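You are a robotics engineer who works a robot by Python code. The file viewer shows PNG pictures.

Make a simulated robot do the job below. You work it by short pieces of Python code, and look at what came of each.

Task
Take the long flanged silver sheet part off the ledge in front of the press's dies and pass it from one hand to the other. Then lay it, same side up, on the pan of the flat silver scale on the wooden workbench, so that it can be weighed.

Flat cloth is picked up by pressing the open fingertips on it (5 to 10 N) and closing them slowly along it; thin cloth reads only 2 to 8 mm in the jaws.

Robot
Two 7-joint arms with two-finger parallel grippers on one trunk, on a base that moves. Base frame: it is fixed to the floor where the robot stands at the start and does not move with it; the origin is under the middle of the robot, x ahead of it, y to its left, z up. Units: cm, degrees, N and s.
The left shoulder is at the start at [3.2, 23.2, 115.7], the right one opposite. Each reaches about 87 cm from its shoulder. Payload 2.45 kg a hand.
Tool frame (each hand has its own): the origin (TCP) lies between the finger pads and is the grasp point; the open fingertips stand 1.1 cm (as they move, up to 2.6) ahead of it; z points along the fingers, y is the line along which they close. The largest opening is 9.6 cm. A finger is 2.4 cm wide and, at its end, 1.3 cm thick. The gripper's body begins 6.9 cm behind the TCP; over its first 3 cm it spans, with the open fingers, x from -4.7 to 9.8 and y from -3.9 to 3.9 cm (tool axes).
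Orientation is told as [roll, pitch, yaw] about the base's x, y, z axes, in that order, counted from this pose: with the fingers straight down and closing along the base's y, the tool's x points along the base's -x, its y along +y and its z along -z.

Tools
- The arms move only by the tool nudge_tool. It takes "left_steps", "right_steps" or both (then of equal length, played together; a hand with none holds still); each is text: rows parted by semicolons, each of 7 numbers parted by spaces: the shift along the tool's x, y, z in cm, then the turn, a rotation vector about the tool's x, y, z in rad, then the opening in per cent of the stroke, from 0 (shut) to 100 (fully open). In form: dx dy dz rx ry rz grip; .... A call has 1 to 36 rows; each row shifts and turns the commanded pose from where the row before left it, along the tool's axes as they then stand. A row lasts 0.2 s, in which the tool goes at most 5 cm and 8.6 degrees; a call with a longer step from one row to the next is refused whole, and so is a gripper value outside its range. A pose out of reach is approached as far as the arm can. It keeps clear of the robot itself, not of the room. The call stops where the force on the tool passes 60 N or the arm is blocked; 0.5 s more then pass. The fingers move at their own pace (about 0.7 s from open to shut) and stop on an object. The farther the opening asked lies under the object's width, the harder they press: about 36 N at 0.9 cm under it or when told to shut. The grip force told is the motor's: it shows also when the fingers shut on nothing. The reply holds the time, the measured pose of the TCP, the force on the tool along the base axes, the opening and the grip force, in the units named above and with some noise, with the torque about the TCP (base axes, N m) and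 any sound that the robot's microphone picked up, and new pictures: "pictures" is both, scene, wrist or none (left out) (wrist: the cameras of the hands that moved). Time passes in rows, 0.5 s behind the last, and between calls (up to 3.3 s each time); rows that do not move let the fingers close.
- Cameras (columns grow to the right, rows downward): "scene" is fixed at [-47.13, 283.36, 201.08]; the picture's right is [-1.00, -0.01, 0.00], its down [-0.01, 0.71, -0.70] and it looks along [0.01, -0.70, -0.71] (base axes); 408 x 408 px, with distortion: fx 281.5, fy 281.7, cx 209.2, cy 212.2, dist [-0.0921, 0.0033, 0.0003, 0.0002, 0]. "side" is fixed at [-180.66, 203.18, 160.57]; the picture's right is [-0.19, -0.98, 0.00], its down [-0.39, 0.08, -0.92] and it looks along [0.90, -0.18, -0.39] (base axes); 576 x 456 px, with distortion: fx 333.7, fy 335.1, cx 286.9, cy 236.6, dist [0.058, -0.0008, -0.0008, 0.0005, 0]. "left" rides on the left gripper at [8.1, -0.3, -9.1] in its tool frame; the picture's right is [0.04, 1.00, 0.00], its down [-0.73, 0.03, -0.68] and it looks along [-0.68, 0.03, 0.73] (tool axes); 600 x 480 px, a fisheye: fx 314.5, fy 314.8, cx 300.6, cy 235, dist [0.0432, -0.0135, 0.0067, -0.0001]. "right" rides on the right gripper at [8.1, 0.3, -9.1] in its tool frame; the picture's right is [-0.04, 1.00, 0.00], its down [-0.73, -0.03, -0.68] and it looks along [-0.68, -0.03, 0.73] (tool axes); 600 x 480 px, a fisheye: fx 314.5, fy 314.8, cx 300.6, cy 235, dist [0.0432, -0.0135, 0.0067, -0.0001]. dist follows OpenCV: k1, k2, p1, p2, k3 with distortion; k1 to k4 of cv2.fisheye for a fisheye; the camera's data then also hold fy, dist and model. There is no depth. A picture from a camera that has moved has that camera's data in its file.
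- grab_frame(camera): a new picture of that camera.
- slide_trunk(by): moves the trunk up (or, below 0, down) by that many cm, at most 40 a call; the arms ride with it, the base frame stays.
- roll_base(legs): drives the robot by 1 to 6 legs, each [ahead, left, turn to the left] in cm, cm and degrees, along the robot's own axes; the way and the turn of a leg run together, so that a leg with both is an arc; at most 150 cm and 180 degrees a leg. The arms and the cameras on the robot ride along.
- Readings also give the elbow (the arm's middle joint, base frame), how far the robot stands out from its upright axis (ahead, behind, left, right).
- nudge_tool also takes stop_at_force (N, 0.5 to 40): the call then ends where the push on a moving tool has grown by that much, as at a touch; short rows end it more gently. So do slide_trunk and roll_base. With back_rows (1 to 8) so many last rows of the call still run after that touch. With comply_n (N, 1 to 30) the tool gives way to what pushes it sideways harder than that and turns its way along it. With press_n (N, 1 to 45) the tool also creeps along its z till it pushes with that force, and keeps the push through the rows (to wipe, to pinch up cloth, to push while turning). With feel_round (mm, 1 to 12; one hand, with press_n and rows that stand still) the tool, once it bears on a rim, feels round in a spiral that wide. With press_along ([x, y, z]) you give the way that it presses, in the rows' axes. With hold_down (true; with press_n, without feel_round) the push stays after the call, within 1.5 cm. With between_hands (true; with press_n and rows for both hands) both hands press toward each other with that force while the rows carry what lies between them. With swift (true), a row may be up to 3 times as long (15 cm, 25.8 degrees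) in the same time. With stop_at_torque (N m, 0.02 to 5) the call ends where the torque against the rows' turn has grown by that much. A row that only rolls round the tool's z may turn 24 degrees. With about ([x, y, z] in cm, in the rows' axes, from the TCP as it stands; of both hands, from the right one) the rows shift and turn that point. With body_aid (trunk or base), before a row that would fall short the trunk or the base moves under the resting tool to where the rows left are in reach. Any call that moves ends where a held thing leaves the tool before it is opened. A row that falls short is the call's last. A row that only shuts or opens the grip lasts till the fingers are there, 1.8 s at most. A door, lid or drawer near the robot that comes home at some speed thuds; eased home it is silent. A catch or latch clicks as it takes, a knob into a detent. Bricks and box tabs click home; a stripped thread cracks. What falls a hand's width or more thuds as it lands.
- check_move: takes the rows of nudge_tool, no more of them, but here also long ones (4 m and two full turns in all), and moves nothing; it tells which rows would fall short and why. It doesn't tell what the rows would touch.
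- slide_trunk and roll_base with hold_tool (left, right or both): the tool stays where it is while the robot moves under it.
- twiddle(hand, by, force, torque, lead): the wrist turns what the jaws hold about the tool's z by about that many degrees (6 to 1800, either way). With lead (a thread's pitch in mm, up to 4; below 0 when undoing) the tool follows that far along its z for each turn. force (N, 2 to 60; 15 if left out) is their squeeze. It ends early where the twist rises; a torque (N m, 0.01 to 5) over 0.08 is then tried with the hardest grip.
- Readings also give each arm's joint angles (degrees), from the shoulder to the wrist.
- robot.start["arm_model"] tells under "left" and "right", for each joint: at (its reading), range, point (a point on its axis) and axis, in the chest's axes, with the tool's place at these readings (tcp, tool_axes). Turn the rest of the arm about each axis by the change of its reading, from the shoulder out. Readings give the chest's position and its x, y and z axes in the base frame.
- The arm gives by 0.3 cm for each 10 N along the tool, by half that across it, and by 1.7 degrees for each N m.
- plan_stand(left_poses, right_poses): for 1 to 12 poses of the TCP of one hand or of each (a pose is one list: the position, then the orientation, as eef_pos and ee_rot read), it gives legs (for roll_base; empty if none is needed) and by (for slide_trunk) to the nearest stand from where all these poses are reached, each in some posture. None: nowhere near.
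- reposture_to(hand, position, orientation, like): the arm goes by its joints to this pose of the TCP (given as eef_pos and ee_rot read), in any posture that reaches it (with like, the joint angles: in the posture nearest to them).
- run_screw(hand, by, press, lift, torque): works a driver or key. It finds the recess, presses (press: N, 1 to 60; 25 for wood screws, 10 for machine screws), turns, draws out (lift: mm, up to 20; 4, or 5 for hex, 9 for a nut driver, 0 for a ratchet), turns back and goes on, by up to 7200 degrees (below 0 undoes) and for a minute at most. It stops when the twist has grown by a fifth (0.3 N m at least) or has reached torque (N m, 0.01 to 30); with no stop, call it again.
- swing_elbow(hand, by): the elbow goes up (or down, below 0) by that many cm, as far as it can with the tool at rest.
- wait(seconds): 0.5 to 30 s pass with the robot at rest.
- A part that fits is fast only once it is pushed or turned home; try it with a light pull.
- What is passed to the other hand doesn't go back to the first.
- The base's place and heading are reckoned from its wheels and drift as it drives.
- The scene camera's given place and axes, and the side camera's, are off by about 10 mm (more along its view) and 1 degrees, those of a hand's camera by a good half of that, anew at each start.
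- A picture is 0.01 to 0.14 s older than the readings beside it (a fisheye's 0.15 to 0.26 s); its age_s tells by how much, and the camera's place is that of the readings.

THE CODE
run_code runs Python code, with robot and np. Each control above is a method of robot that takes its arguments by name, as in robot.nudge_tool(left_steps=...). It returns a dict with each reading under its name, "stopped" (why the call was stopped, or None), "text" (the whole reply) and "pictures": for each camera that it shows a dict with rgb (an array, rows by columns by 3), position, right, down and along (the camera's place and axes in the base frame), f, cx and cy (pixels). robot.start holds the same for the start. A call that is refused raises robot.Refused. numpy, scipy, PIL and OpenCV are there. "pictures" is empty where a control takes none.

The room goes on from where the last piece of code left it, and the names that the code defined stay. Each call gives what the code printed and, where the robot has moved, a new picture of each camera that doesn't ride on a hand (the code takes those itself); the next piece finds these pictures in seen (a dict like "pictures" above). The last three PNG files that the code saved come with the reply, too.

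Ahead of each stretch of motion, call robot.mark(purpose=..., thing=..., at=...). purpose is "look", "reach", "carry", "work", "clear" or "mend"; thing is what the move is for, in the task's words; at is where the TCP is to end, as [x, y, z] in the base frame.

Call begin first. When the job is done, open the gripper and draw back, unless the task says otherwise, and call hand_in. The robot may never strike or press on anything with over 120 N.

Request:
begin()

```text
The code runs in /workdir/runs/start0.
t: 0.0
left_eef_pos: [39.62, 21.89, 119.64]
left_ee_rot: [-0.2, 0.0, 0.1]
left_ft_force: [-0.1, -0.7, -0.3]
left_ft_torque: [0.01, -0.03, 0.04]
left_gripper_width: 9.6
left_gripper_force: 0.0
left_joint angles: [115.2, 48.2, -73.6, 108.0, 116.2, -115.2, 68.0]
left_elbow: [26.3, 46.97, 125.75]
right_eef_pos: [36.62, -11.14, 122.56]
right_ee_rot: [0.2, 0.0, 0.1]
right_ft_force: [0.2, -0.3, 0.6]
right_ft_torque: [0.01, -0.01, 0.0]
right_gripper_width: 9.62
right_gripper_force: 0.0
right_joint angles: [115.8, 31.8, -67.8, 105.9, -59.6, 115.1, -95.0]
right_elbow: [31.11, -38.79, 128.49]
trunk travel left (down, up): [-32.5, 24.2]
robot x, y, heading: [0.03, -0.07, 0.0]
stands out: [44.6, 27.6, 54.4, 46.1]
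chest position: [1.65, -0.01, 115.74]
chest axes: [[0.9982, 0.0, -0.0604], [0.0, 1.0, -0.0007], [0.0604, 0.0007, 0.9982]]
at 0 s; pictures: scene, side
```

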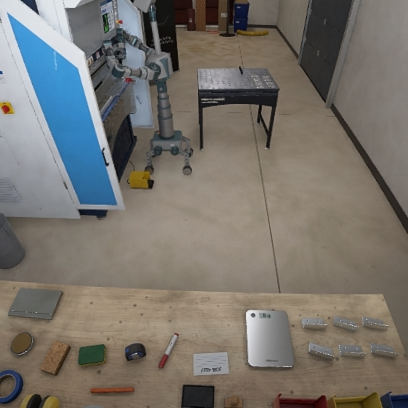

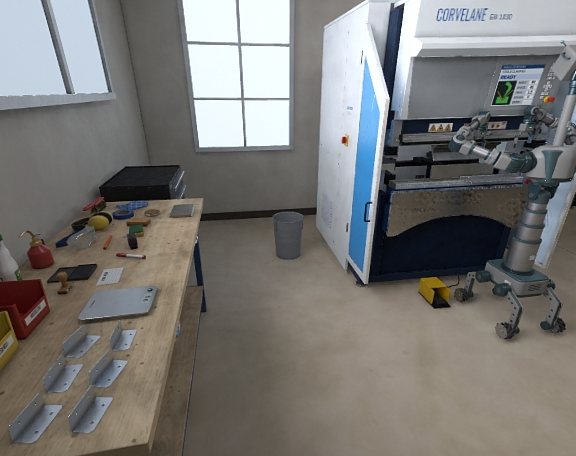

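```python
from PIL import Image
import cv2, json
print({k:(v if k not in('pictures',) else list(v)) for k,v in robot.start.items()})
P={}
for c in ['left','right','scene','side']:
    r=robot.grab_frame(camera=c)
    P[c]=r['pictures'][c]
    print(c,{k:v for k,v in P[c].items() if k!='rgb'})
def save(a,n,s=1,box=None):
    im=Image.fromarray(a)
    if box: im=im.crop(box)
    if s!=1: im=im.resize((int(im.width*s),int(im.height*s)),Image.BICUBIC)
    im.save(n)
save(P['left']['rgb'],'l.png',1.6);save(P['right']['rgb'],'r.png',1.6)
save(P['side']['rgb'],'s.png',5,(370,90,576,260))
```

```text
{'stopped': None, 'text': 't: 0.0\nleft_eef_pos: [39.62, 21.89, 119.64]\nleft_ee_rot: [-0.2, 0.0, 0.1]\nleft_ft_force: [-0.1, -0.7, -0.3]\nleft_ft_torque: [0.01, -0.03, 0.04]\nleft_gripper_width: 9.6\nleft_gripper_force: 0.0\nleft_joint angles: [115.2, 48.2, -73.6, 108.0, 116.2, -115.2, 68.0]\nleft_elbow: [26.3, 46.97, 125.75]\nright_eef_pos: [36.62, -11.14, 122.56]\nright_ee_rot: [0.2, 0.0, 0.1]\nright_ft_force: [0.2, -0.3, 0.6]\nright_ft_torque: [0.01, -0.01, 0.0]\nright_gripper_width: 9.62\nright_gripper_force: 0.0\nright_joint angles: [115.8, 31.8, -67.8, 105.9, -59.6, 115.1, -95.0]\nright_elbow: [31.11, -38.79, 128.49]\ntrunk travel left (down, up): [-32.5, 24.2]\nrobot x, y, heading: [0.03, -0.07, 0.0]\nstands out: [44.6, 27.6, 54.4, 46.1]\nchest position: [1.65, -0.01, 115.74]\nchest axes: [[0.9982, 0.0, -0.0604], [0.0, 1.0, -0.0007], [0.0604, 0.0007, 0.9982]]', 't': 0.0, 'left_eef_pos': [39.62, 21.89, 119.64], 'left_ee_rot': [-0.2, 0.0, 0.1], 'left_ft_force': [-0.1, -0.7, -0.3], 'left_ft_torque': [0.01, -0.03, 0.04], 'left_gripper_width': 9.6, 'left_gripper_force': 0.0, 'left_joint angles': [115.2, 48.2, -73.6, 108.0, 116.2, -115.2, 68.0], 'left_elbow': [26.3, 46.97, 125.75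], 'right_eef_pos': [36.62, -11.14, 122.56], 'right_ee_rot': [0.2, 0.0, 0.1], 'right_ft_force': [0.2, -0.3, 0.6], 'right_ft_torque': [0.01, -0.01, 0.0], 'right_gripper_width': 9.62, 'right_gripper_force': 0.0, 'right_joint angles': [115.8, 31.8, -67.8, 105.9, -59.6, 115.1, -95.0], 'right_elbow': [31.11, -38.79, 128.49], 'trunk travel left (down, up)': [-32.5, 24.2], 'robot x, y, heading': [0.03, -0.07, 0.0], 'stands out': [44.6, 27.6, 54.4, 46.1], 'chest position': [1.65, -0.01, 115.74], 'chest axes': [[0.9982, 0.0, -0.0604], [0.0, 1.0, -0.0007], [0.0604, 0.0007, 0.9982]], 'pictures': ['scene', 'right', 'left', 'side'], 'arm_model': {'left': {'at': [115.23, 48.19, -73.56, 108.02, 116.17, -115.19, 68.03], 'range': [[-66.0, 170.0], [-23.0, 147.0], [-147.0, 147.0], [2.0, 144.0], [-164.0, 164.0], [-115.0, 115.0], [-172.0, 172.0]], 'point': [[1.55, 16.06, 0.12], [1.55, 23.16, 0.12], [7.74, 30.83, 3.08], [23.8, 46.79, 11.68], [29.2, 39.84, 17.56], [35.92, 21.76, 27.17], [36.27, 21.77, 21.68]], 'axis': [[0.0, -1.0, -0.0007], [-0.4297, -0.0006, 0.903], [-0.602, -0.7451, -0.287], [0.6026, -0.1881, -0.7756], [-0.312, 0.8389, -0.4459], [-0.925, -0.3754, -0.0589], [-0.0634, -0.0004, 0.998]], 'slides': [False, False, False, False, False, False, False], 'tcp': [37.23, 21.77, 6.55], 'tool_axes': [[-0.998, -0.0014, -0.0634], [-0.0014, 1.0, 0.0003], [0.0634, 0.0004, -0.998]]}, 'right': {'at': [115.8, 31.78, -67.77, 105.88, -59.6, 115.11, -95.03], 'range': [[-66.0, 170.0], [-23.0, 147.0], [-147.0, 147.0], [2.0, 144.0], [-164.0, 164.0], [-115.0, 115.0], [-172.0, 172.0]], 'point': [[1.55, -16.22, 0.1], [1.55, -23.32, 0.09], [9.41, -28.74, 3.93], [28.59, -39.01, 14.56], [31.59, -30.76, 20.49], [32.73, -11.36, 29.78], [33.08, -11.34, 24.29]], 'axis': [[0.0, -1.0, -0.0007], [0.4387, 0.0006, -0.8986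], [0.7639, -0.5268, 0.3726], [-0.5851, -0.3221, 0.7442], [0.0527, 0.9007, 0.4313], [-0.9941, 0.0885, -0.0633], [0.0638, 0.003, -0.998]], 'slides': [False, False, False, False, False, False, False], 'tcp': [34.04, -11.3, 9.16], 'tool_axes': [[-0.998, 0.0009, -0.0638], [0.0007, 1.0, 0.003], [0.0638, 0.003, -0.998]]}}}
left {'position': array([ 31.6 ,  21.73, 128.76]), 'right': array([-3.950e-02,  9.992e-01, -9.000e-04]), 'down': array([0.7335, 0.0296, 0.679 ]), 'along': array([ 0.6785,  0.0261, -0.7342]), 'f': 314.5, 'cx': 300.6, 'cy': 235.0, 'fy': 314.8, 'dist': array([ 0.0432, -0.0135,  0.0067, -0.0001]), 'model': 'fisheye', 'age_s': 0.244}
right {'position': array([ 28.47, -10.78, 131.77]), 'right': array([0.0403, 0.9992, 0.0015]), 'down': array([ 0.7337, -0.0306,  0.6788]), 'along': array([ 0.6783, -0.0263, -0.7344]), 'f': 314.5, 'cx': 300.6, 'cy': 235.0, 'fy': 314.8, 'dist': array([ 0.0432, -0.0135,  0.0067, -0.0001]), 'model': 'fisheye', 'age_s': 0.202}
scene {'position': array([-47.13, 283.36, 201.08]), 'right': array([-1.    , -0.0098,  0.    ]), 'down': array([-0.007 ,  0.7108, -0.7034]), 'along': array([ 0.0069, -0.7034, -0.7108]), 'f': 281.5, 'cx': 209.2, 'cy': 212.2, 'fy': 281.7, 'dist': array([-0.0921,  0.0033,  0.0003,  0.0002,  0.    ]), 'model': 'radial', 'age_s': 0.079}
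side {'position': array([-180.66,  203.18,  160.57]), 'right': array([-0.1934, -0.9811,  0.    ]), 'down': array([-0.3865,  0.0762, -0.9192]), 'along': array([ 0.9018, -0.1777, -0.3939]), 'f': 333.7, 'cx': 286.9, 'cy': 236.6, 'fy': 335.1, 'dist': array([ 0.058 , -0.0008, -0.0008,  0.0005,  0.    ]), 'model': 'radial', 'age_s': 0.091}
at 0 s; pictures: l.png, r.png, s.png
```

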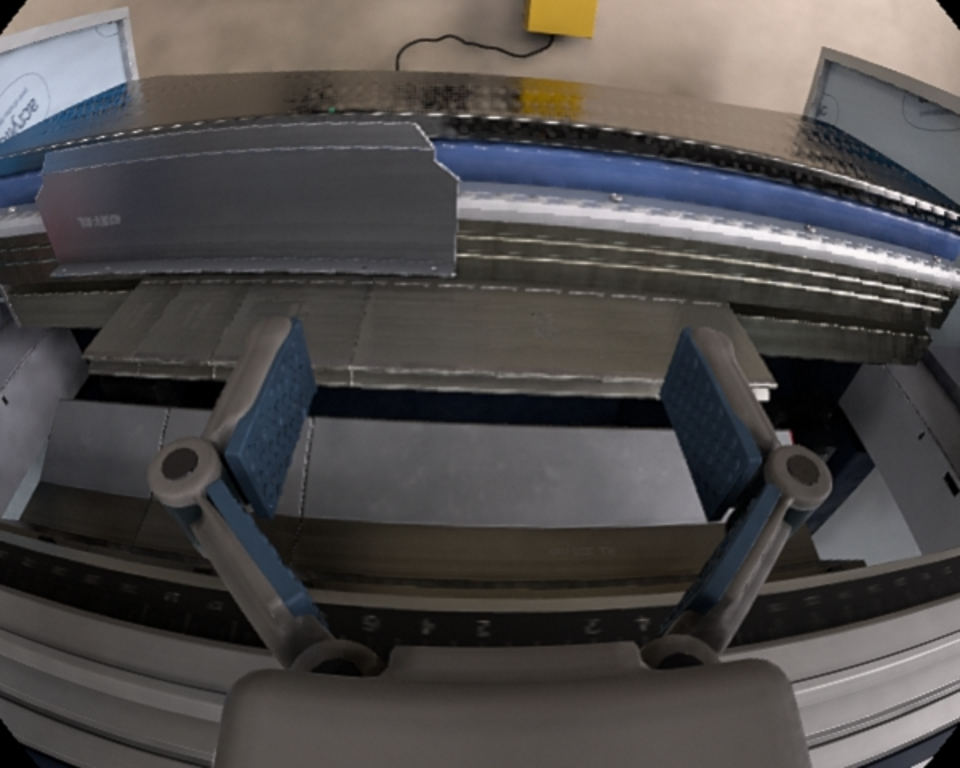

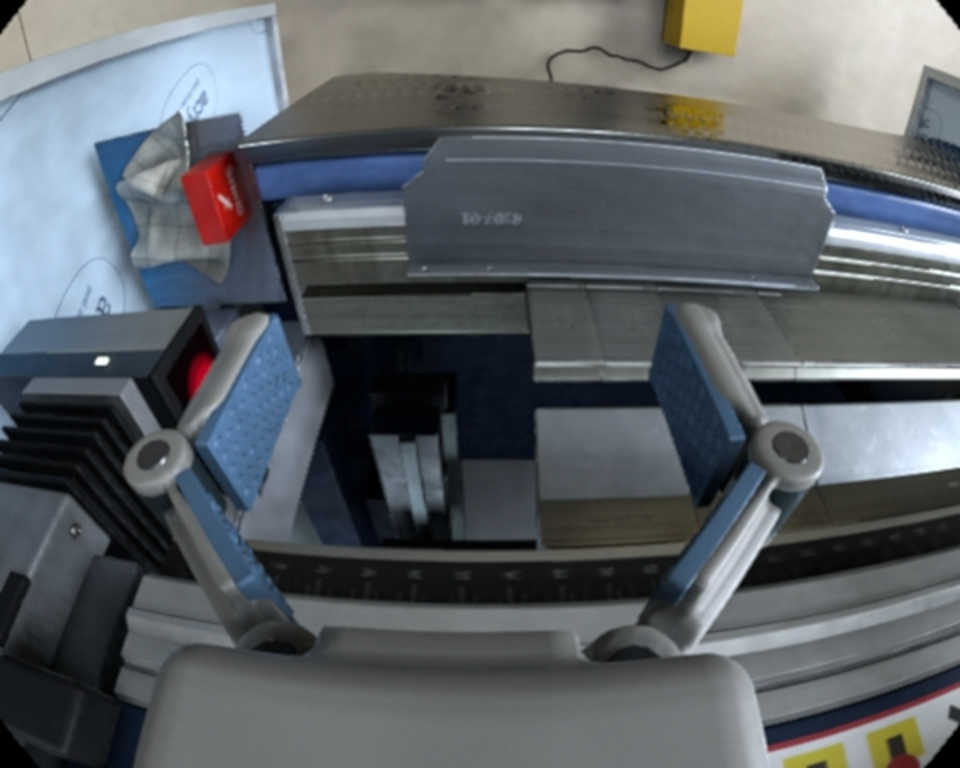

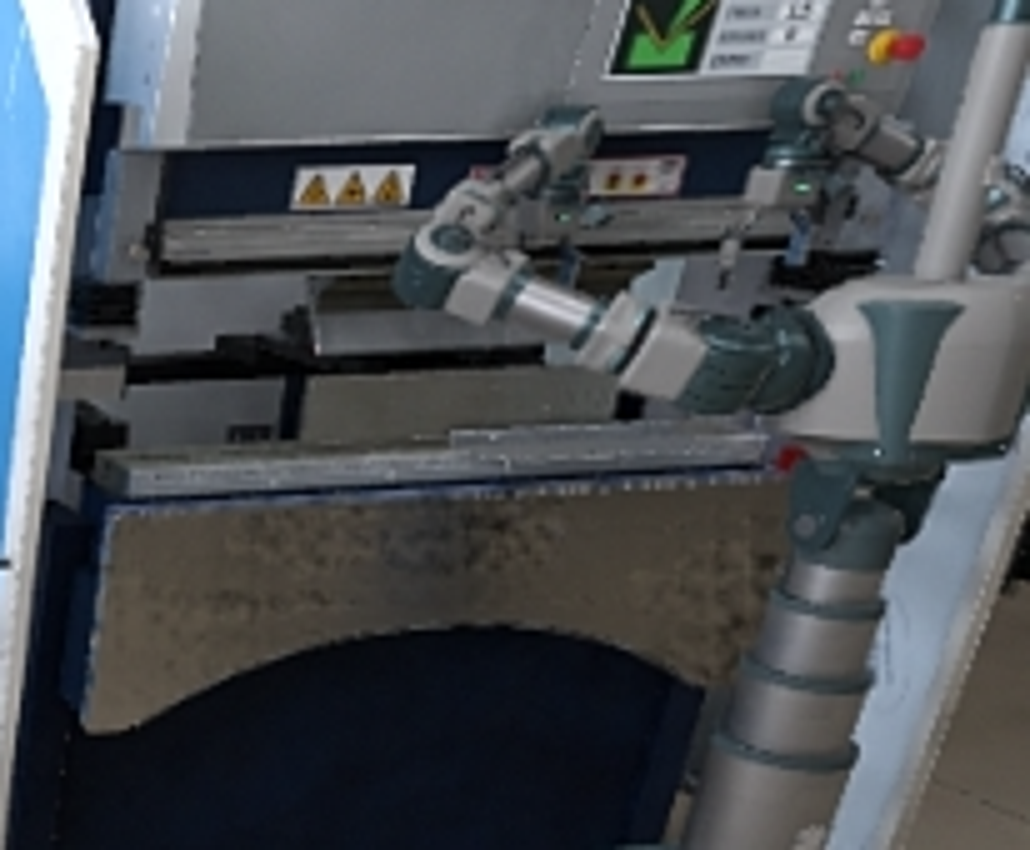

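```python
from scipy.spatial.transform import Rotation as Rot
def ray(p,u,v):
    K=np.array([[p['f'],0,p['cx']],[0,p.get('fy',p['f']),p['cy']],[0,0,1.]])
    pt=np.array([[[u,v]]],float)
    if p['model']=='fisheye': n=cv2.fisheye.undistortPoints(pt,K,np.array(p['dist'],float))[0,0]
    else: n=cv2.undistortPointsIter(pt,K,np.array(p['dist'],float),None,None,(3,100,1e-9))[0,0]
    d=n[0]*np.array(p['right'])+n[1]*np.array(p['down'])+np.array(p['along'])
    return np.array(p['position'],float),d/np.linalg.norm(d)
def proj(p,X):
    X=np.atleast_2d(np.array(X,float))-p['position']
    Q=np.stack([X@p['right'],X@p['down'],X@p['along']],1)
    K=np.array([[p['f'],0,p['cx']],[0,p.get('fy',p['f']),p['cy']],[0,0,1.]])
    if p['model']=='fisheye':
        r=np.hypot(Q[:,0],Q[:,1]); th=np.arctan2(r,Q[:,2]); k=p['dist']
        td=th*(1+k[0]*th**2+k[1]*th**4+k[2]*th**6+k[3]*th**8)
        s=td/np.maximum(r,1e-9)
        return np.stack([K[0,0]*Q[:,0]*s+K[0,2],K[1,1]*Q[:,1]*s+K[1,2]],1)
    return cv2.projectPoints(Q,np.zeros(3),np.zeros(3),K,np.array(p['dist'],float))[0][:,0]
def tri(*rays):
    A=np.zeros((3,3));b=np.zeros(3)
    for o,d in rays:
        M=np.eye(3)-np.outer(d,d);A+=M;b+=M@o
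    X=np.linalg.solve(A,b)
    return X,[np.linalg.norm(np.cross(X-o,d)) for o,d in rays]
def onz(p,u,v,z):
    o,d=ray(p,u,v);return o+d*(z-o[2])/d[2]
from PIL import ImageDraw
def crop(a,box,s,gain=1.0,step=10):
    im=Image.fromarray(np.clip(a.astype(float)*gain,0,255).astype(np.uint8)).crop(box)
    im=im.resize((im.width*s,im.height*s),Image.BICUBIC)
    d=ImageDraw.Draw(im)
    for u in range((box[0]//step+1)*step,box[2],step):
        x=(u-box[0]+.5)*s; d.line([x,0,x,6],fill='yellow'); d.text((x-8,7),str(u),fill='yellow')
    for v in range((box[1]//step+1)*step,box[3],step):
        y=(v-box[1]+.5)*s; d.line([0,y,6,y],fill='yellow'); d.text((8,y-5),str(v),fill='yellow')
    return im
def side_by(ims,n):
    W=sum(i.width for i in ims);H=max(i.height for i in ims)
    o=Image.new('RGB',(W,H));x=0
    for i in ims:o.paste(i,(x,0));x+=i.width
    o.save(n)
def avg(c,n=6):
    ps=[robot.grab_frame(camera=c)['pictures'][c] for i in range(n)]
    p=dict(ps[-1]);p['rgb']=np.mean([q['rgb'].astype(float) for q in ps],0).round().astype(np.uint8);return p
P={c:avg(c) for c in ['left','right','scene','side']}
P0=P
side_by([crop(P['left']['rgb'],(10,65,90,200),7,1.4),crop(P['left']['rgb'],(230,65,310,200),7,1.4)],'l.png')
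side_by([crop(P['right']['rgb'],(235,65,315,200),7,1.4),crop(P['right']['rgb'],(460,65,540,200),7,1.4)],'r.png')
crop(P['side']['rgb'],(440,150,550,205),10,1.4).save('s.png')
```

```text
at 0 s; pictures: l.png, r.png, s.png
```

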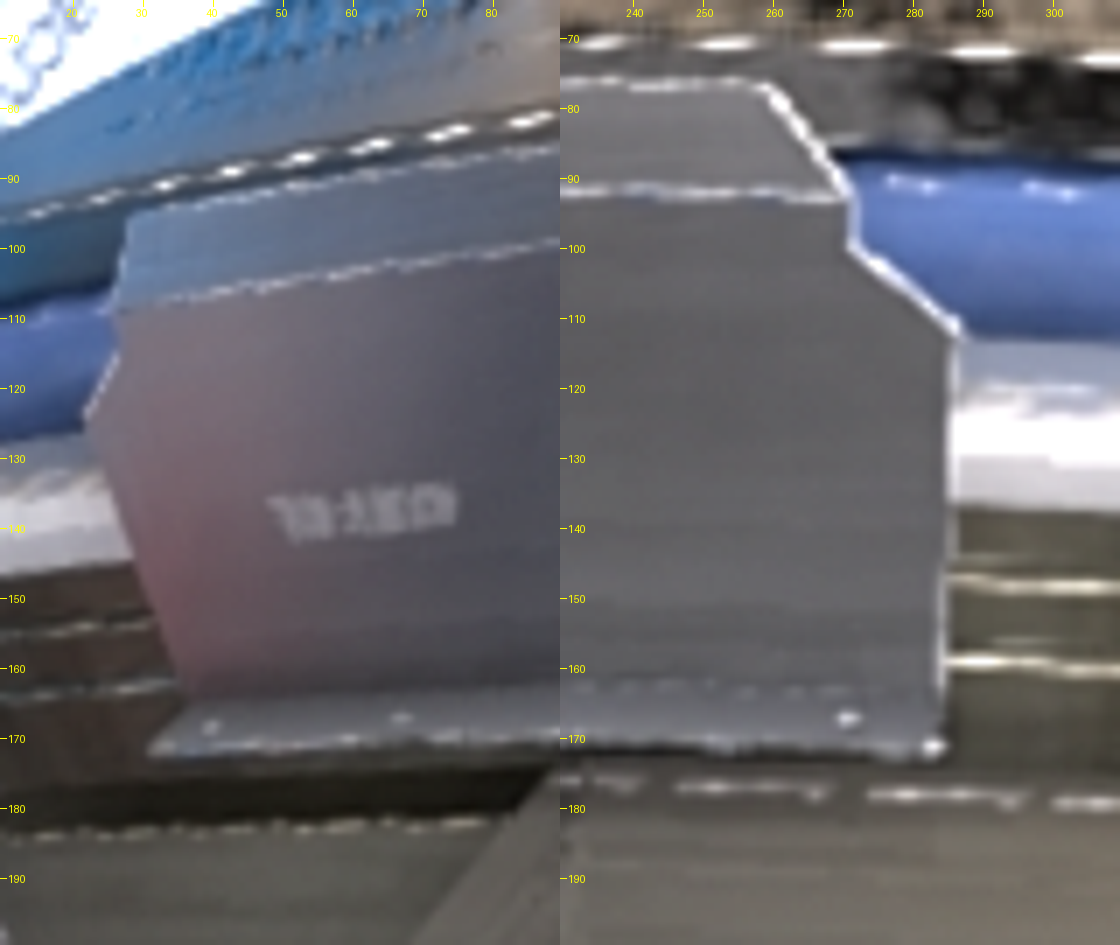

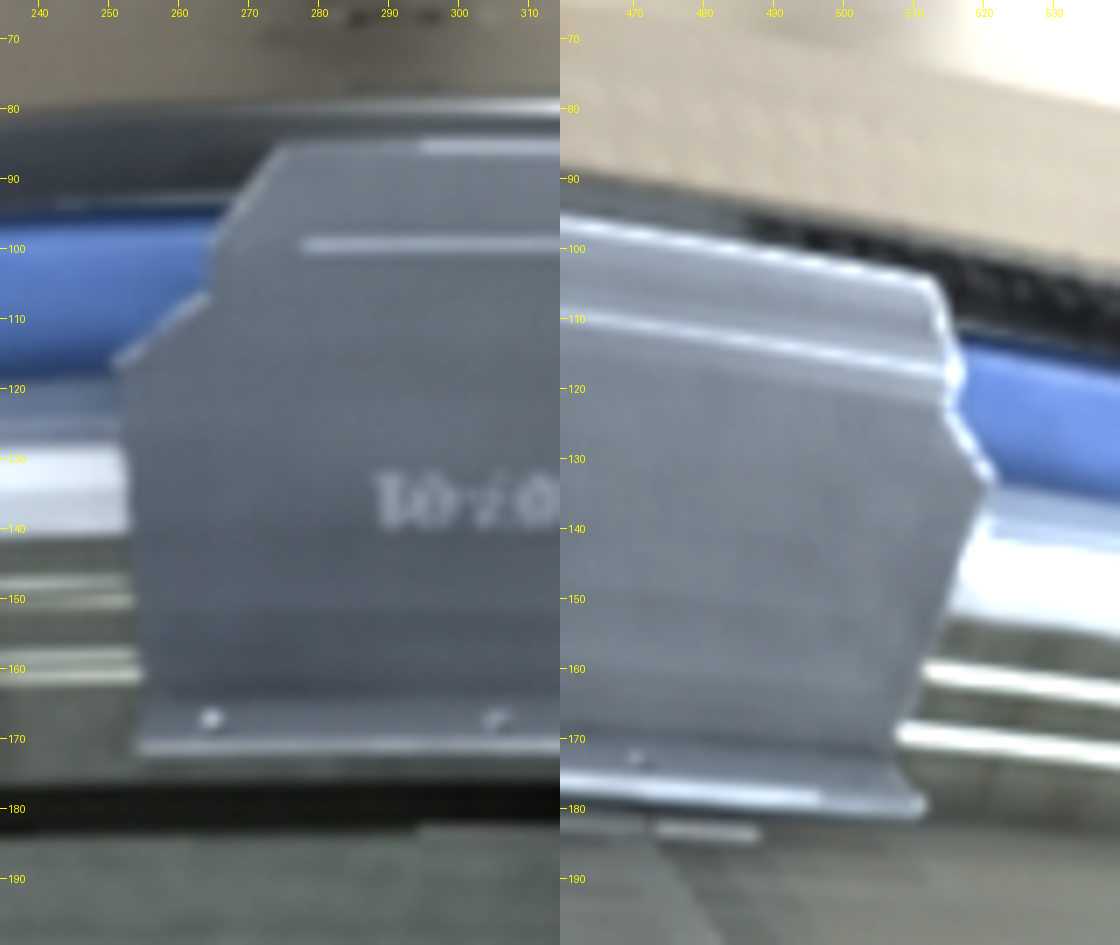

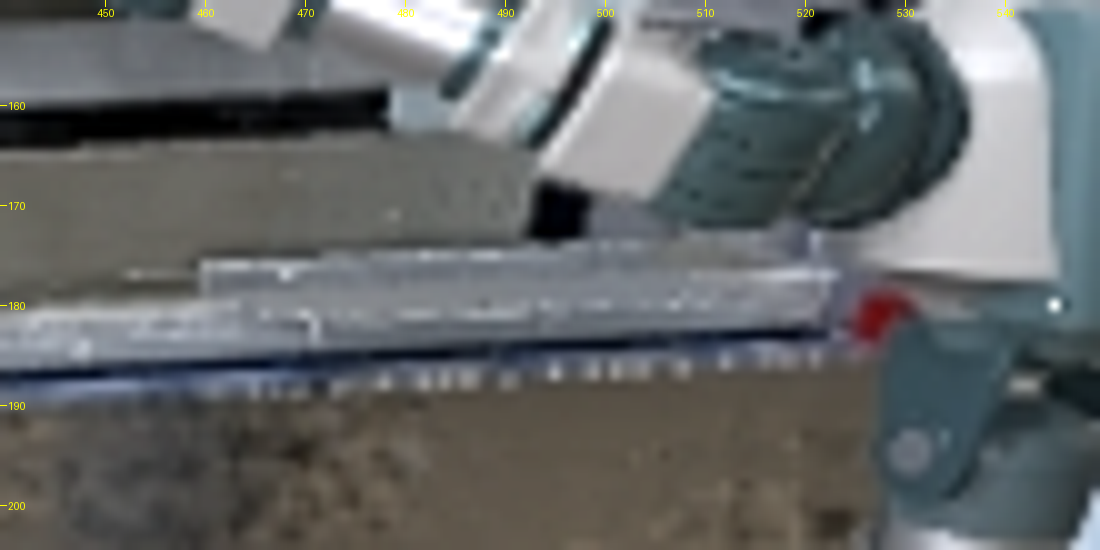

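```python
pairs={
'R near flange top':((28,95),(275,85.5)),
'R near flange root':((26.5,108.5),(264.8,99.5)),
'R notch in':((26.5,115.5),(264.5,107)),
'R notch out':((21.7,124),(250.7,116.3)),
'R far root':((36.5,165),(254.7,164.5)),
'R far top':((31,171.5),(254,171.5)),
'R hole':((40,168.3),(264.7,167)),
'R hole2':((67,167),(305.5,167)),
'L near flange top':((259,77),(512.7,105)),
'L near root':((271,93),(516.3,118)),
'L notch in':((271,99.5),(514.7,123.5)),
'L notch out':((286.3,111.5),(521,132.7)),
'L far root':((284,164),(507,174)),
'L far top':((283.5,171.3),(511.3,180)),
}
for k,(a,b) in pairs.items():
    X,e=tri(ray(P['left'],*a),ray(P['right'],*b));print(k,X.round(2),np.round(e,2),proj(P['side'],X).round(1),proj(P['scene'],X).round(1))
crop(P['scene']['rgb'],(60,0,220,220),5,1.2).save('s.png')
crop(P['scene']['rgb'],(220,280,408,408),6,1.).save('l.png')
crop(P['side']['rgb'],(0,230,220,456),5,1.).save('r.png')
```

```text
R near flange top [ 39.14 -14.18  94.47] [0.28 0.28] [[509.5 183.1]] [[129.5  81. ]]
R near flange root [ 40.99 -15.59  94.2 ] [0.35 0.35] [[509.1 182.8]] [[128.1  80.8]]
R notch in [ 41.87 -15.68  94.55] [0.37 0.37] [[508.4 182.1]] [[127.2  80.4]]
R notch out [ 43.07 -17.57  94.31] [0.37 0.37] [[509.3 181.9]] [[126.6  80. ]]
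R far root [ 50.12 -17.91  94.27] [0.34 0.34] [[502.5 179.8]] [[120.1  80.1]]
R far top [ 50.24 -17.82  95.93] [0.33 0.33] [[502.8 177.7]] [[119.7  78.6]]
R hole [ 50.19 -16.44  95.11] [0.41 0.41] [[501.  178.9]] [[119.5  79.8]]
R hole2 [ 50.45 -10.94  95.02] [0.35 0.35] [[494.5 179.3]] [[118.   81.8]]
L near flange top [40.27 17.6  94.51] [0.13 0.13] [[470.4 185.2]] [[121.  93.]]
L near root [42.12 18.88 94.46] [0.13 0.13] [[467.2 184.8]] [[118.8  93.6]]
L notch in [42.93 18.87 94.46] [0.08 0.08] [[466.5 184.5]] [[118.   93.6]]
L notch out [44.32 20.6  94.4 ] [0.12 0.12] [[463.1 184.3]] [[116.1  94.4]]
L far root [51.27 20.42 94.6 ] [0.01 0.01] [[457.4 181.9]] [[109.   94.3]]
L far top [51.41 20.42 96.09] [0.02 0.02] [[457.7 179.9]] [[108.6  92.8]]
at 0 s; pictures: s.png, l.png, r.png
```

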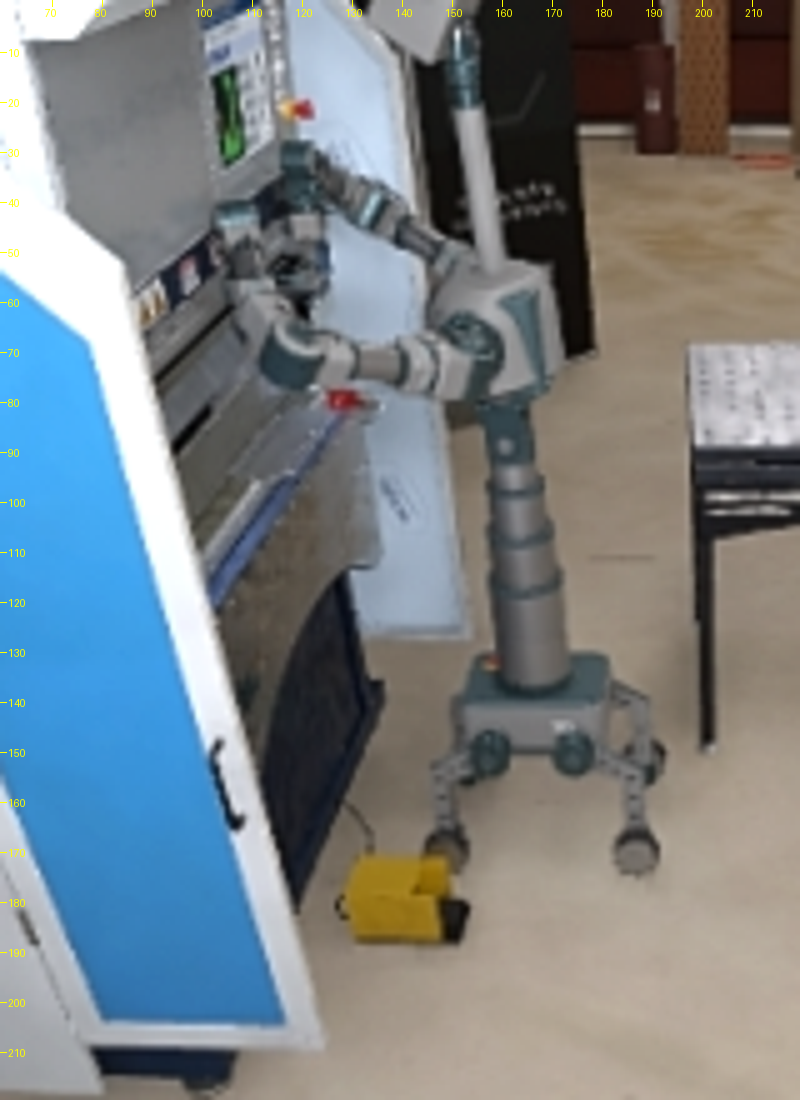

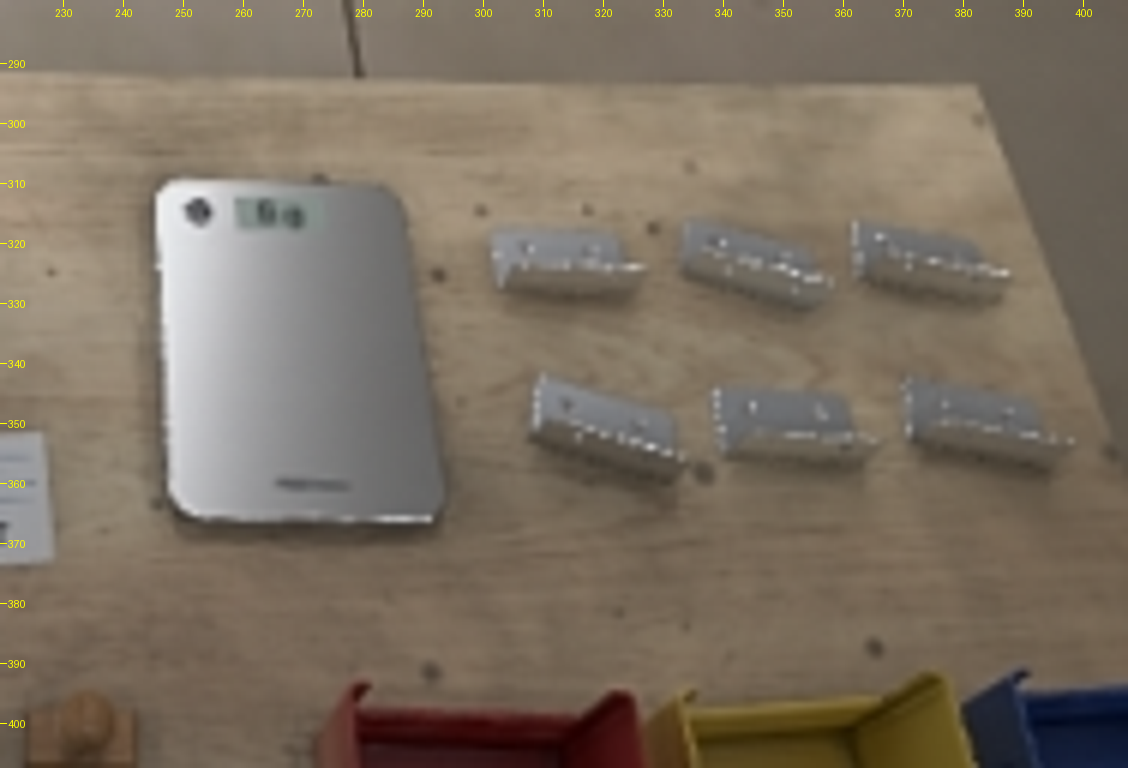

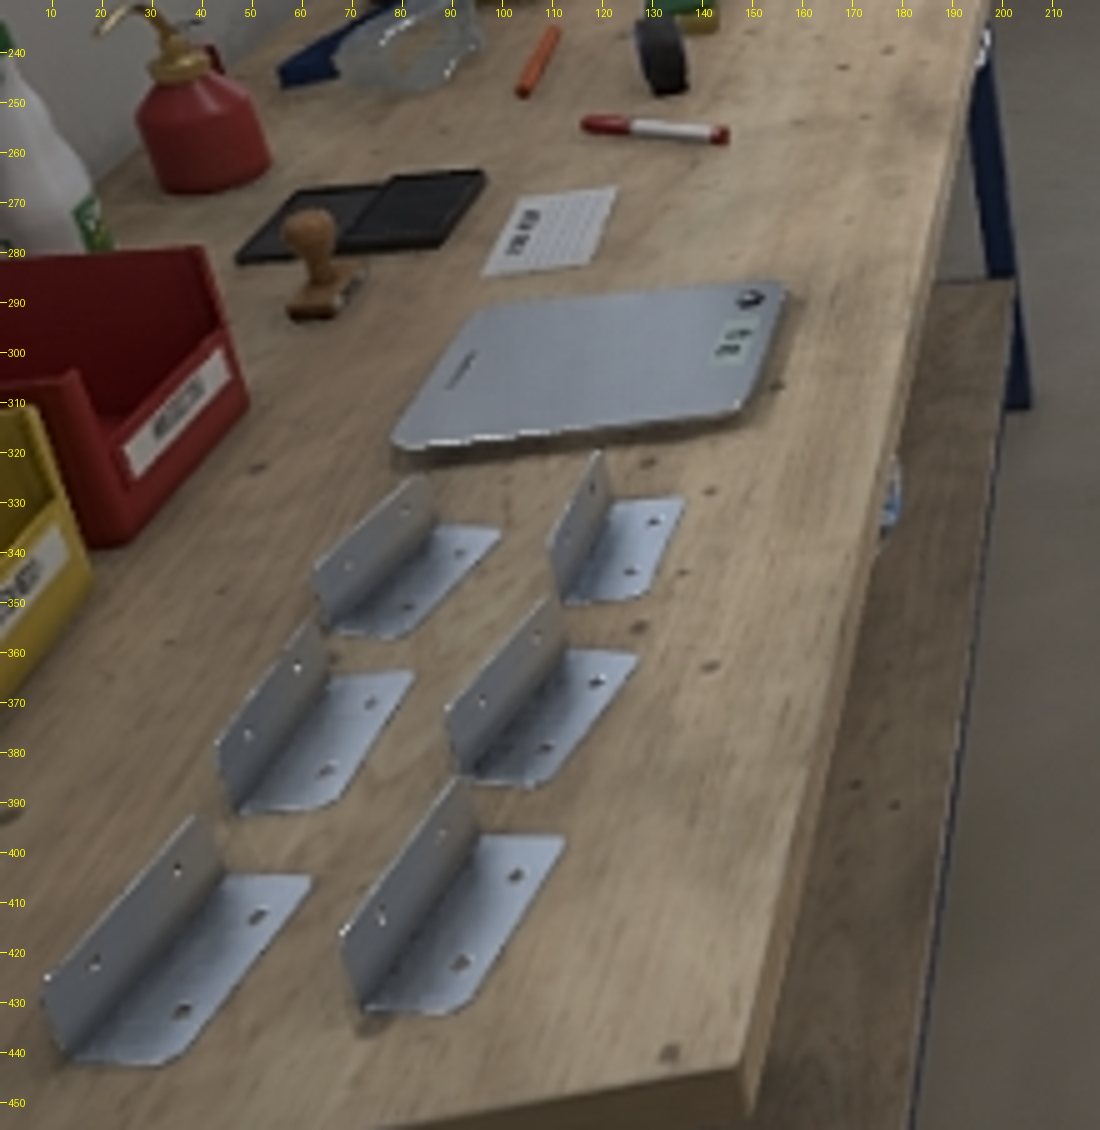

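```python
side_by([crop(P['right']['rgb'],(135,40,275,250),5,1.3),crop(P['left']['rgb'],(500,70,600,260),5,1.3)],'r.png')
crop(P['side']['rgb'],(378,150,488,215),10,1.5).save('s.png')
crop(P['scene']['rgb'],(85,65,145,135),14,1.3).save('l.png')
```

```text
at 0 s; pictures: r.png, s.png, l.png
```

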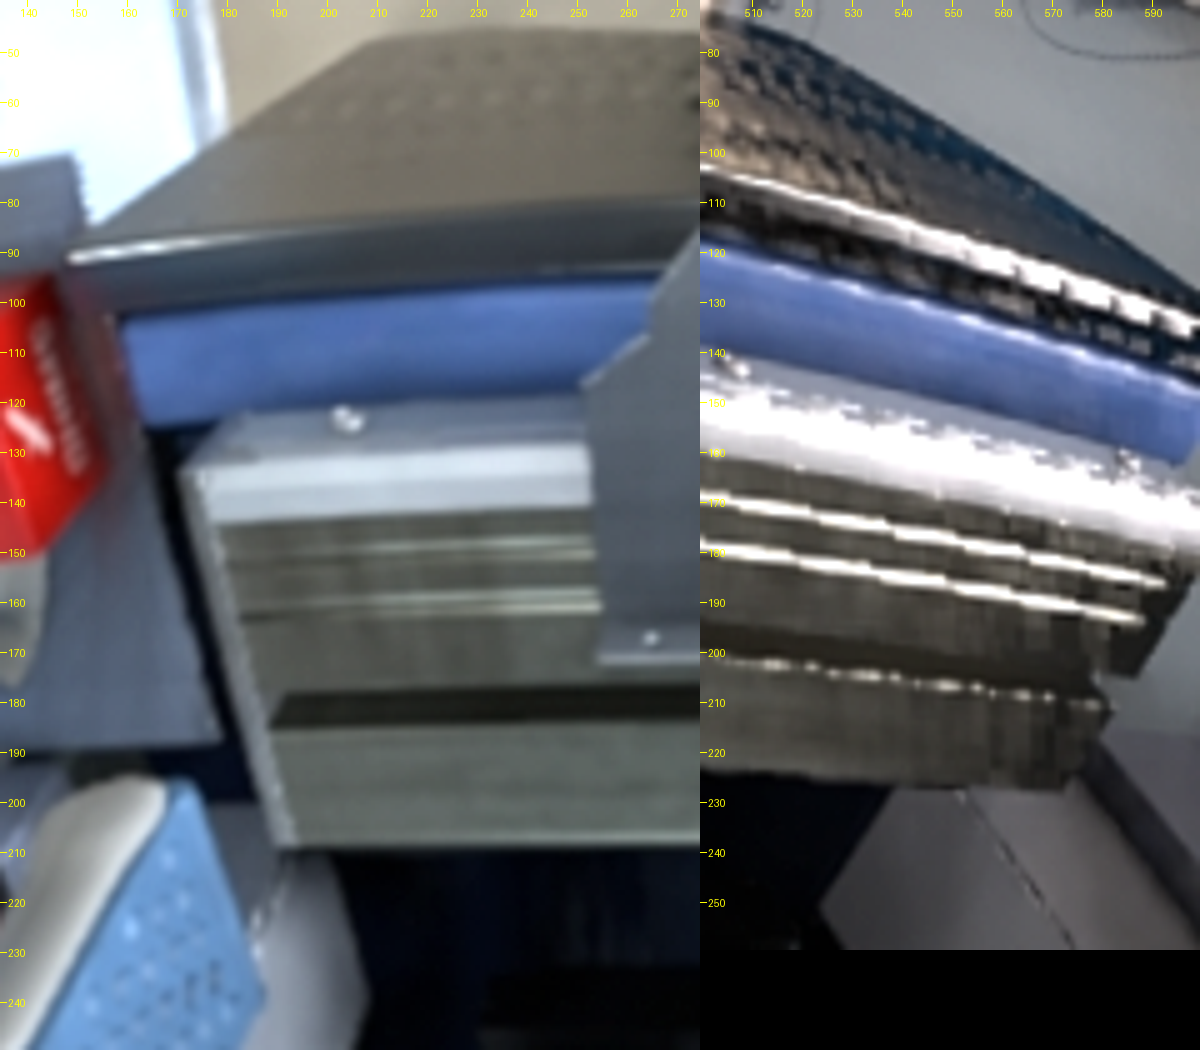

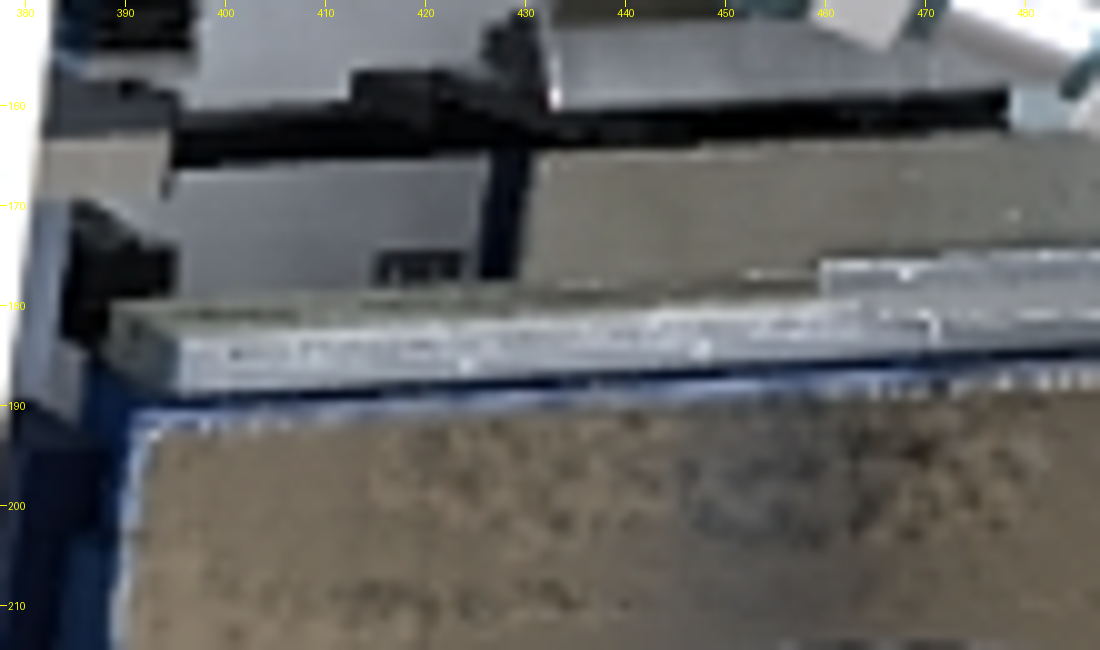

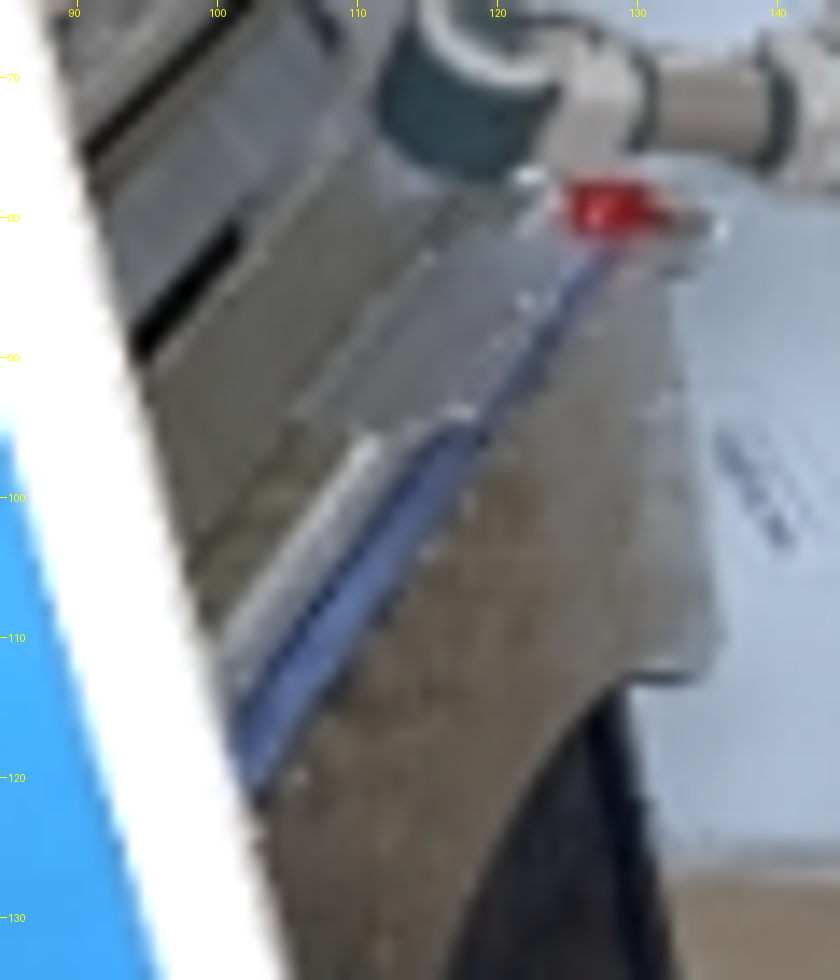

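```python
for k,(a,b) in {'screwL':((385,123),(566,144)),'screwR':((8,132),(204,123.5))}.items():
    X,e=tri(ray(P['left'],*a),ray(P['right'],*b));print(k,X.round(2),np.round(e,2),proj(P['side'],X).round(1),proj(P['scene'],X).round(1))
# profile at y=28
def ony(p,u,v,y):
    o,d=ray(p,u,v);return o+d*(y-o[1])/d[1]
col=P['left']['rgb'][40:260,300:306].mean(1).round().astype(int)
print([(40+i,tuple(c)) for i,c in enumerate(col.tolist()) if 20<i<150][::2])
col=P['side']['rgb'][160:195,439:442].mean(1).round().astype(int)
print([(160+i,tuple(c)) for i,c in enumerate(col.tolist())])
for v in [72,87,113,120,137,148,159,177]:
    print(v,[onz(P['left'],303,v,z)[[0,2]].round(1).tolist() for z in (94.4,92,90,88,86)])
for v in [177,181,183,188,189.5,191]:
    o,d=ray(P['side'],440-2,v+4.4)
    print(v,[(o+d*(x-o[0])/d[0]).round(1).tolist() for x in (40,42,44,46,50)])
```

```text
screwL [45.89 32.67 92.6 ] [0.05 0.05] [[446.9 187. ]] [[111.6 101.6]]
screwR [ 44.77 -24.79  91.47] [0.54 0.54] [[514.8 184.4]] [[127.   80.3]]
[(61, (96, 86, 76)), (63, (107, 96, 85)), (65, (116, 104, 92)), (67, (105, 94, 83)), (69, (108, 96, 85)), (71, (89, 80, 71)), (73, (107, 102, 99)), (75, (35, 33, 32)), (77, (24, 22, 22)), (79, (24, 22, 21)), (81, (22, 20, 20)), (83, (32, 32, 32)), (85, (33, 33, 35)), (87, (34, 38, 49)), (89, (30, 40, 66)), (91, (84, 98, 136)), (93, (99, 117, 163)), (95, (76, 97, 148)), (97, (72, 94, 143)), (99, (72, 91, 137)), (101, (72, 89, 132)), (103, (68, 84, 124)), (105, (63, 79, 118)), (107, (58, 72, 110)), (109, (49, 62, 97)), (111, (45, 58, 89)), (113, (60, 69, 93)), (115, (104, 109, 126)), (117, (108, 112, 130)), (119, (120, 124, 139)), (121, (138, 140, 153)), (123, (140, 138, 150)), (125, (204, 200, 206)), (127, (206, 201, 205)), (129, (202, 197, 201)), (131, (173, 169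, 173)), (133, (154, 151, 155)), (135, (150, 147, 150)), (137, (120, 118, 117)), (139, (62, 60, 53)), (141, (64, 62, 54)), (143, (65, 62, 55)), (145, (64, 62, 54)), (147, (86, 83, 73)), (149, (134, 130, 119)), (151, (58, 56, 48)), (153, (63, 60, 52)), (155, (64, 61, 54)), (157, (64, 61, 53)), (159, (97, 93, 84)), (161, (106, 102, 91)), (163, (62, 59, 51)), (165, (63, 60, 54)), (167, (56, 54, 48)), (169, (55, 52, 46)), (171, (54, 52, 46)), (173, (50, 49, 43)), (175, (54, 52, 47)), (177, (66, 62, 57)), (179, (114, 110, 105)), (181, (75, 71, 65)), (183, (80, 75, 68)), (185, (84, 79, 72)), (187, (83, 78, 71)), (189, (84, 78, 71))]
[(160, (64, 66, 70)), (161, (7, 9, 11)), (162, (17, 18, 19)), (163, (16, 17, 18)), (164, (16, 17, 16)), (165, (83, 82, 79)), (166, (72, 71, 67)), (167, (73, 72, 67)), (168, (73, 72, 67)), (169, (73, 73, 67)), (170, (74, 73, 67)), (171, (75, 74, 69)), (172, (75, 75, 69)), (173, (76, 76, 70)), (174, (76, 75, 70)), (175, (77, 76, 71)), (176, (78, 77, 72)), (177, (74, 74, 69)), (178, (71, 70, 66)), (179, (59, 59, 54)), (180, (70, 70, 67)), (181, (107, 108, 108)), (182, (113, 116, 120)), (183, (98, 102, 108)), (184, (111, 115, 122)), (185, (96, 101, 108)), (186, (89, 94, 102)), (187, (21, 28, 39)), (188, (41, 49, 64)), (189, (73, 79, 91)), (190, (76, 78, 82)), (191, (56, 54, 51)), (192, (62, 58, 52)), (193, (70, 65, 58)), (194, (72, 67, 60))]
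72 [[39.8, 94.4], [40.3, 92.0], [40.8, 90.0], [41.3, 88.0], [41.8, 86.0]]
87 [[41.5, 94.4], [42.2, 92.0], [42.7, 90.0], [43.3, 88.0], [43.9, 86.0]]
113 [[44.6, 94.4], [45.5, 92.0], [46.2, 90.0], [47.0, 88.0], [47.7, 86.0]]
120 [[45.4, 94.4], [46.4, 92.0], [47.2, 90.0], [48.0, 88.0], [48.8, 86.0]]
137 [[47.6, 94.4], [48.7, 92.0], [49.6, 90.0], [50.6, 88.0], [51.5, 86.0]]
148 [[49.1, 94.4], [50.3, 92.0], [51.3, 90.0], [52.3, 88.0], [53.3, 86.0]]
159 [[50.6, 94.4], [51.9, 92.0], [53.0, 90.0], [54.1, 88.0], [55.2, 86.0]]
177 [[53.2, 94.4], [54.7, 92.0], [56.0, 90.0], [57.3, 88.0], [58.5, 86.0]]
177 [[40.0, 45.3, 99.1], [42.0, 43.9, 98.5], [44.0, 42.5, 98.0], [46.0, 41.0, 97.4], [50.0, 38.2, 96.3]]
181 [[40.0, 44.7, 96.0], [42.0, 43.3, 95.5], [44.0, 41.8, 94.9], [46.0, 40.4, 94.3], [50.0, 37.5, 93.1]]
183 [[40.0, 44.4, 94.5], [42.0, 43.0, 93.9], [44.0, 41.5, 93.3], [46.0, 40.1, 92.7], [50.0, 37.2, 91.5]]
188 [[40.0, 43.6, 90.6], [42.0, 42.2, 90.0], [44.0, 40.7, 89.4], [46.0, 39.3, 88.7], [50.0, 36.4, 87.5]]
189.5 [[40.0, 43.4, 89.5], [42.0, 41.9, 88.8], [44.0, 40.5, 88.2], [46.0, 39.0, 87.5], [50.0, 36.1, 86.2]]
191 [[40.0, 43.1, 88.3], [42.0, 41.7, 87.6], [44.0, 40.2, 87.0], [46.0, 38.8, 86.3], [50.0, 35.9, 85.0]]
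at 0 s; pictures: none, as the robot has not moved
```

```python
pp={'sc near-left(button)':((245.3,309),(158.5,285.5)),'sc near-right':((287,310),(148,311.8)),'sc far-right':((294.5,366.5),(76,319.7)),'sc far-left':((247.7,366),(96.5,290.3)),
'button':((252.3,314.7),(149.5,289.3)),'disp':((266,315.3),(146,298)),'logo':((271.5,360.3),(92,303.5)),
'bench corner':((382.3,293.5),(147.5,442)),'knot':((334.3,307.3),(141.5,362.7)),'knot2':((382.5,299.5),(133.3,440)),'knot3':((291.3,391.5),(51,323.3)),'knot4':((273,309),(155,306.5)),
'stamp':((234,398),(61.5,276)),'redbin':((279.5,393.5),(40,279))}
for k,(a,b) in pp.items():
    X,e=tri(ray(P['scene'],*a),ray(P['side'],*b));print(k,X.round(1),np.round(e,2))
print('floor')
for k,uv in {'pedal a':(129,187),'pedal b':(153,187),'pedal c':(153,180),'door':(124,209),'door2':(79,217),'table leg':(201,150),'table leg2':(268,149),'wheelFL':(149,174),'wheelBL':(187,174),'wheelBR':(189,156),'door R':(153,127),'bin':(10,268)}.items():
    print(k,onz(P['scene'],*uv,0).round(0))
for k,uv in {'pedal a':(433,309),'pedal b':(449,306),'pedal c':(419,293),'door':(367,285),'wheelFL':(463,303),'wheelBL':(506,339),'wheelBR':(556,334)}.items():
    print(k,onz(P['side'],*uv,0).round(0))
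crop(P['scene']['rgb'],(0,0,408,408),2,1.2,20).save('l.png')
crop(P['side']['rgb'],(0,0,576,456),2,1.2,20).save('s.png')
```

```text
sc near-left(button) [-61.3 230.6  91.9] [0.49 0.49]
sc near-right [-78.5 231.3  92.1] [0.41 0.41]
sc far-right [-77.6 253.3  91.8] [0.45 0.45]
sc far-left [-60.4 252.6  92. ] [0.76 0.76]
button [-63.9 233.3  92.2] [0.43 0.43]
disp [-69.5 233.5  92.1] [0.4 0.4]
logo [-69.4 251.1  92.2] [0.44 0.44]
bench corner [-124.3  223.4   89.6] [0.19 0.19]
knot [-99.8 229.5  89.9] [0.28 0.28]
knot2 [-123.1  226.5   89.7] [0.12 0.12]
knot3 [-75.5 261.4  90.3] [0.34 0.34]
knot4 [-73.1 230.1  90.4] [0.34 0.34]
stamp [-54.9 264.4  96.7] [0.22 0.22]
redbin [-68.4 264.3 103.1] [0.4 0.4]
floor
pedal a [44. 46.  0.]
pedal b [17. 46.  0.]
pedal c [19. 33.  0.]
door [42. 81.  0.]
door2 [86. 92. -0.]
table leg [-33. -29.   0.]
table leg2 [-121.  -32.    0.]
wheelFL [26. 22.  0.]
wheelBL [-19.  22.   0.]
wheelBR [-19. -15.   0.]
door R [ 39. -90.   0.]
bin [130. 155.   0.]
pedal a [20. 44.  0.]
pedal b [21. 29.  0.]
pedal c [43. 42.  0.]
door [63. 81.  0.]
wheelFL [23. 15.  0.]
wheelBL [-21.  15.   0.]
wheelBR [-22. -23.   0.]
at 0 s; pictures: l.png, s.png
```

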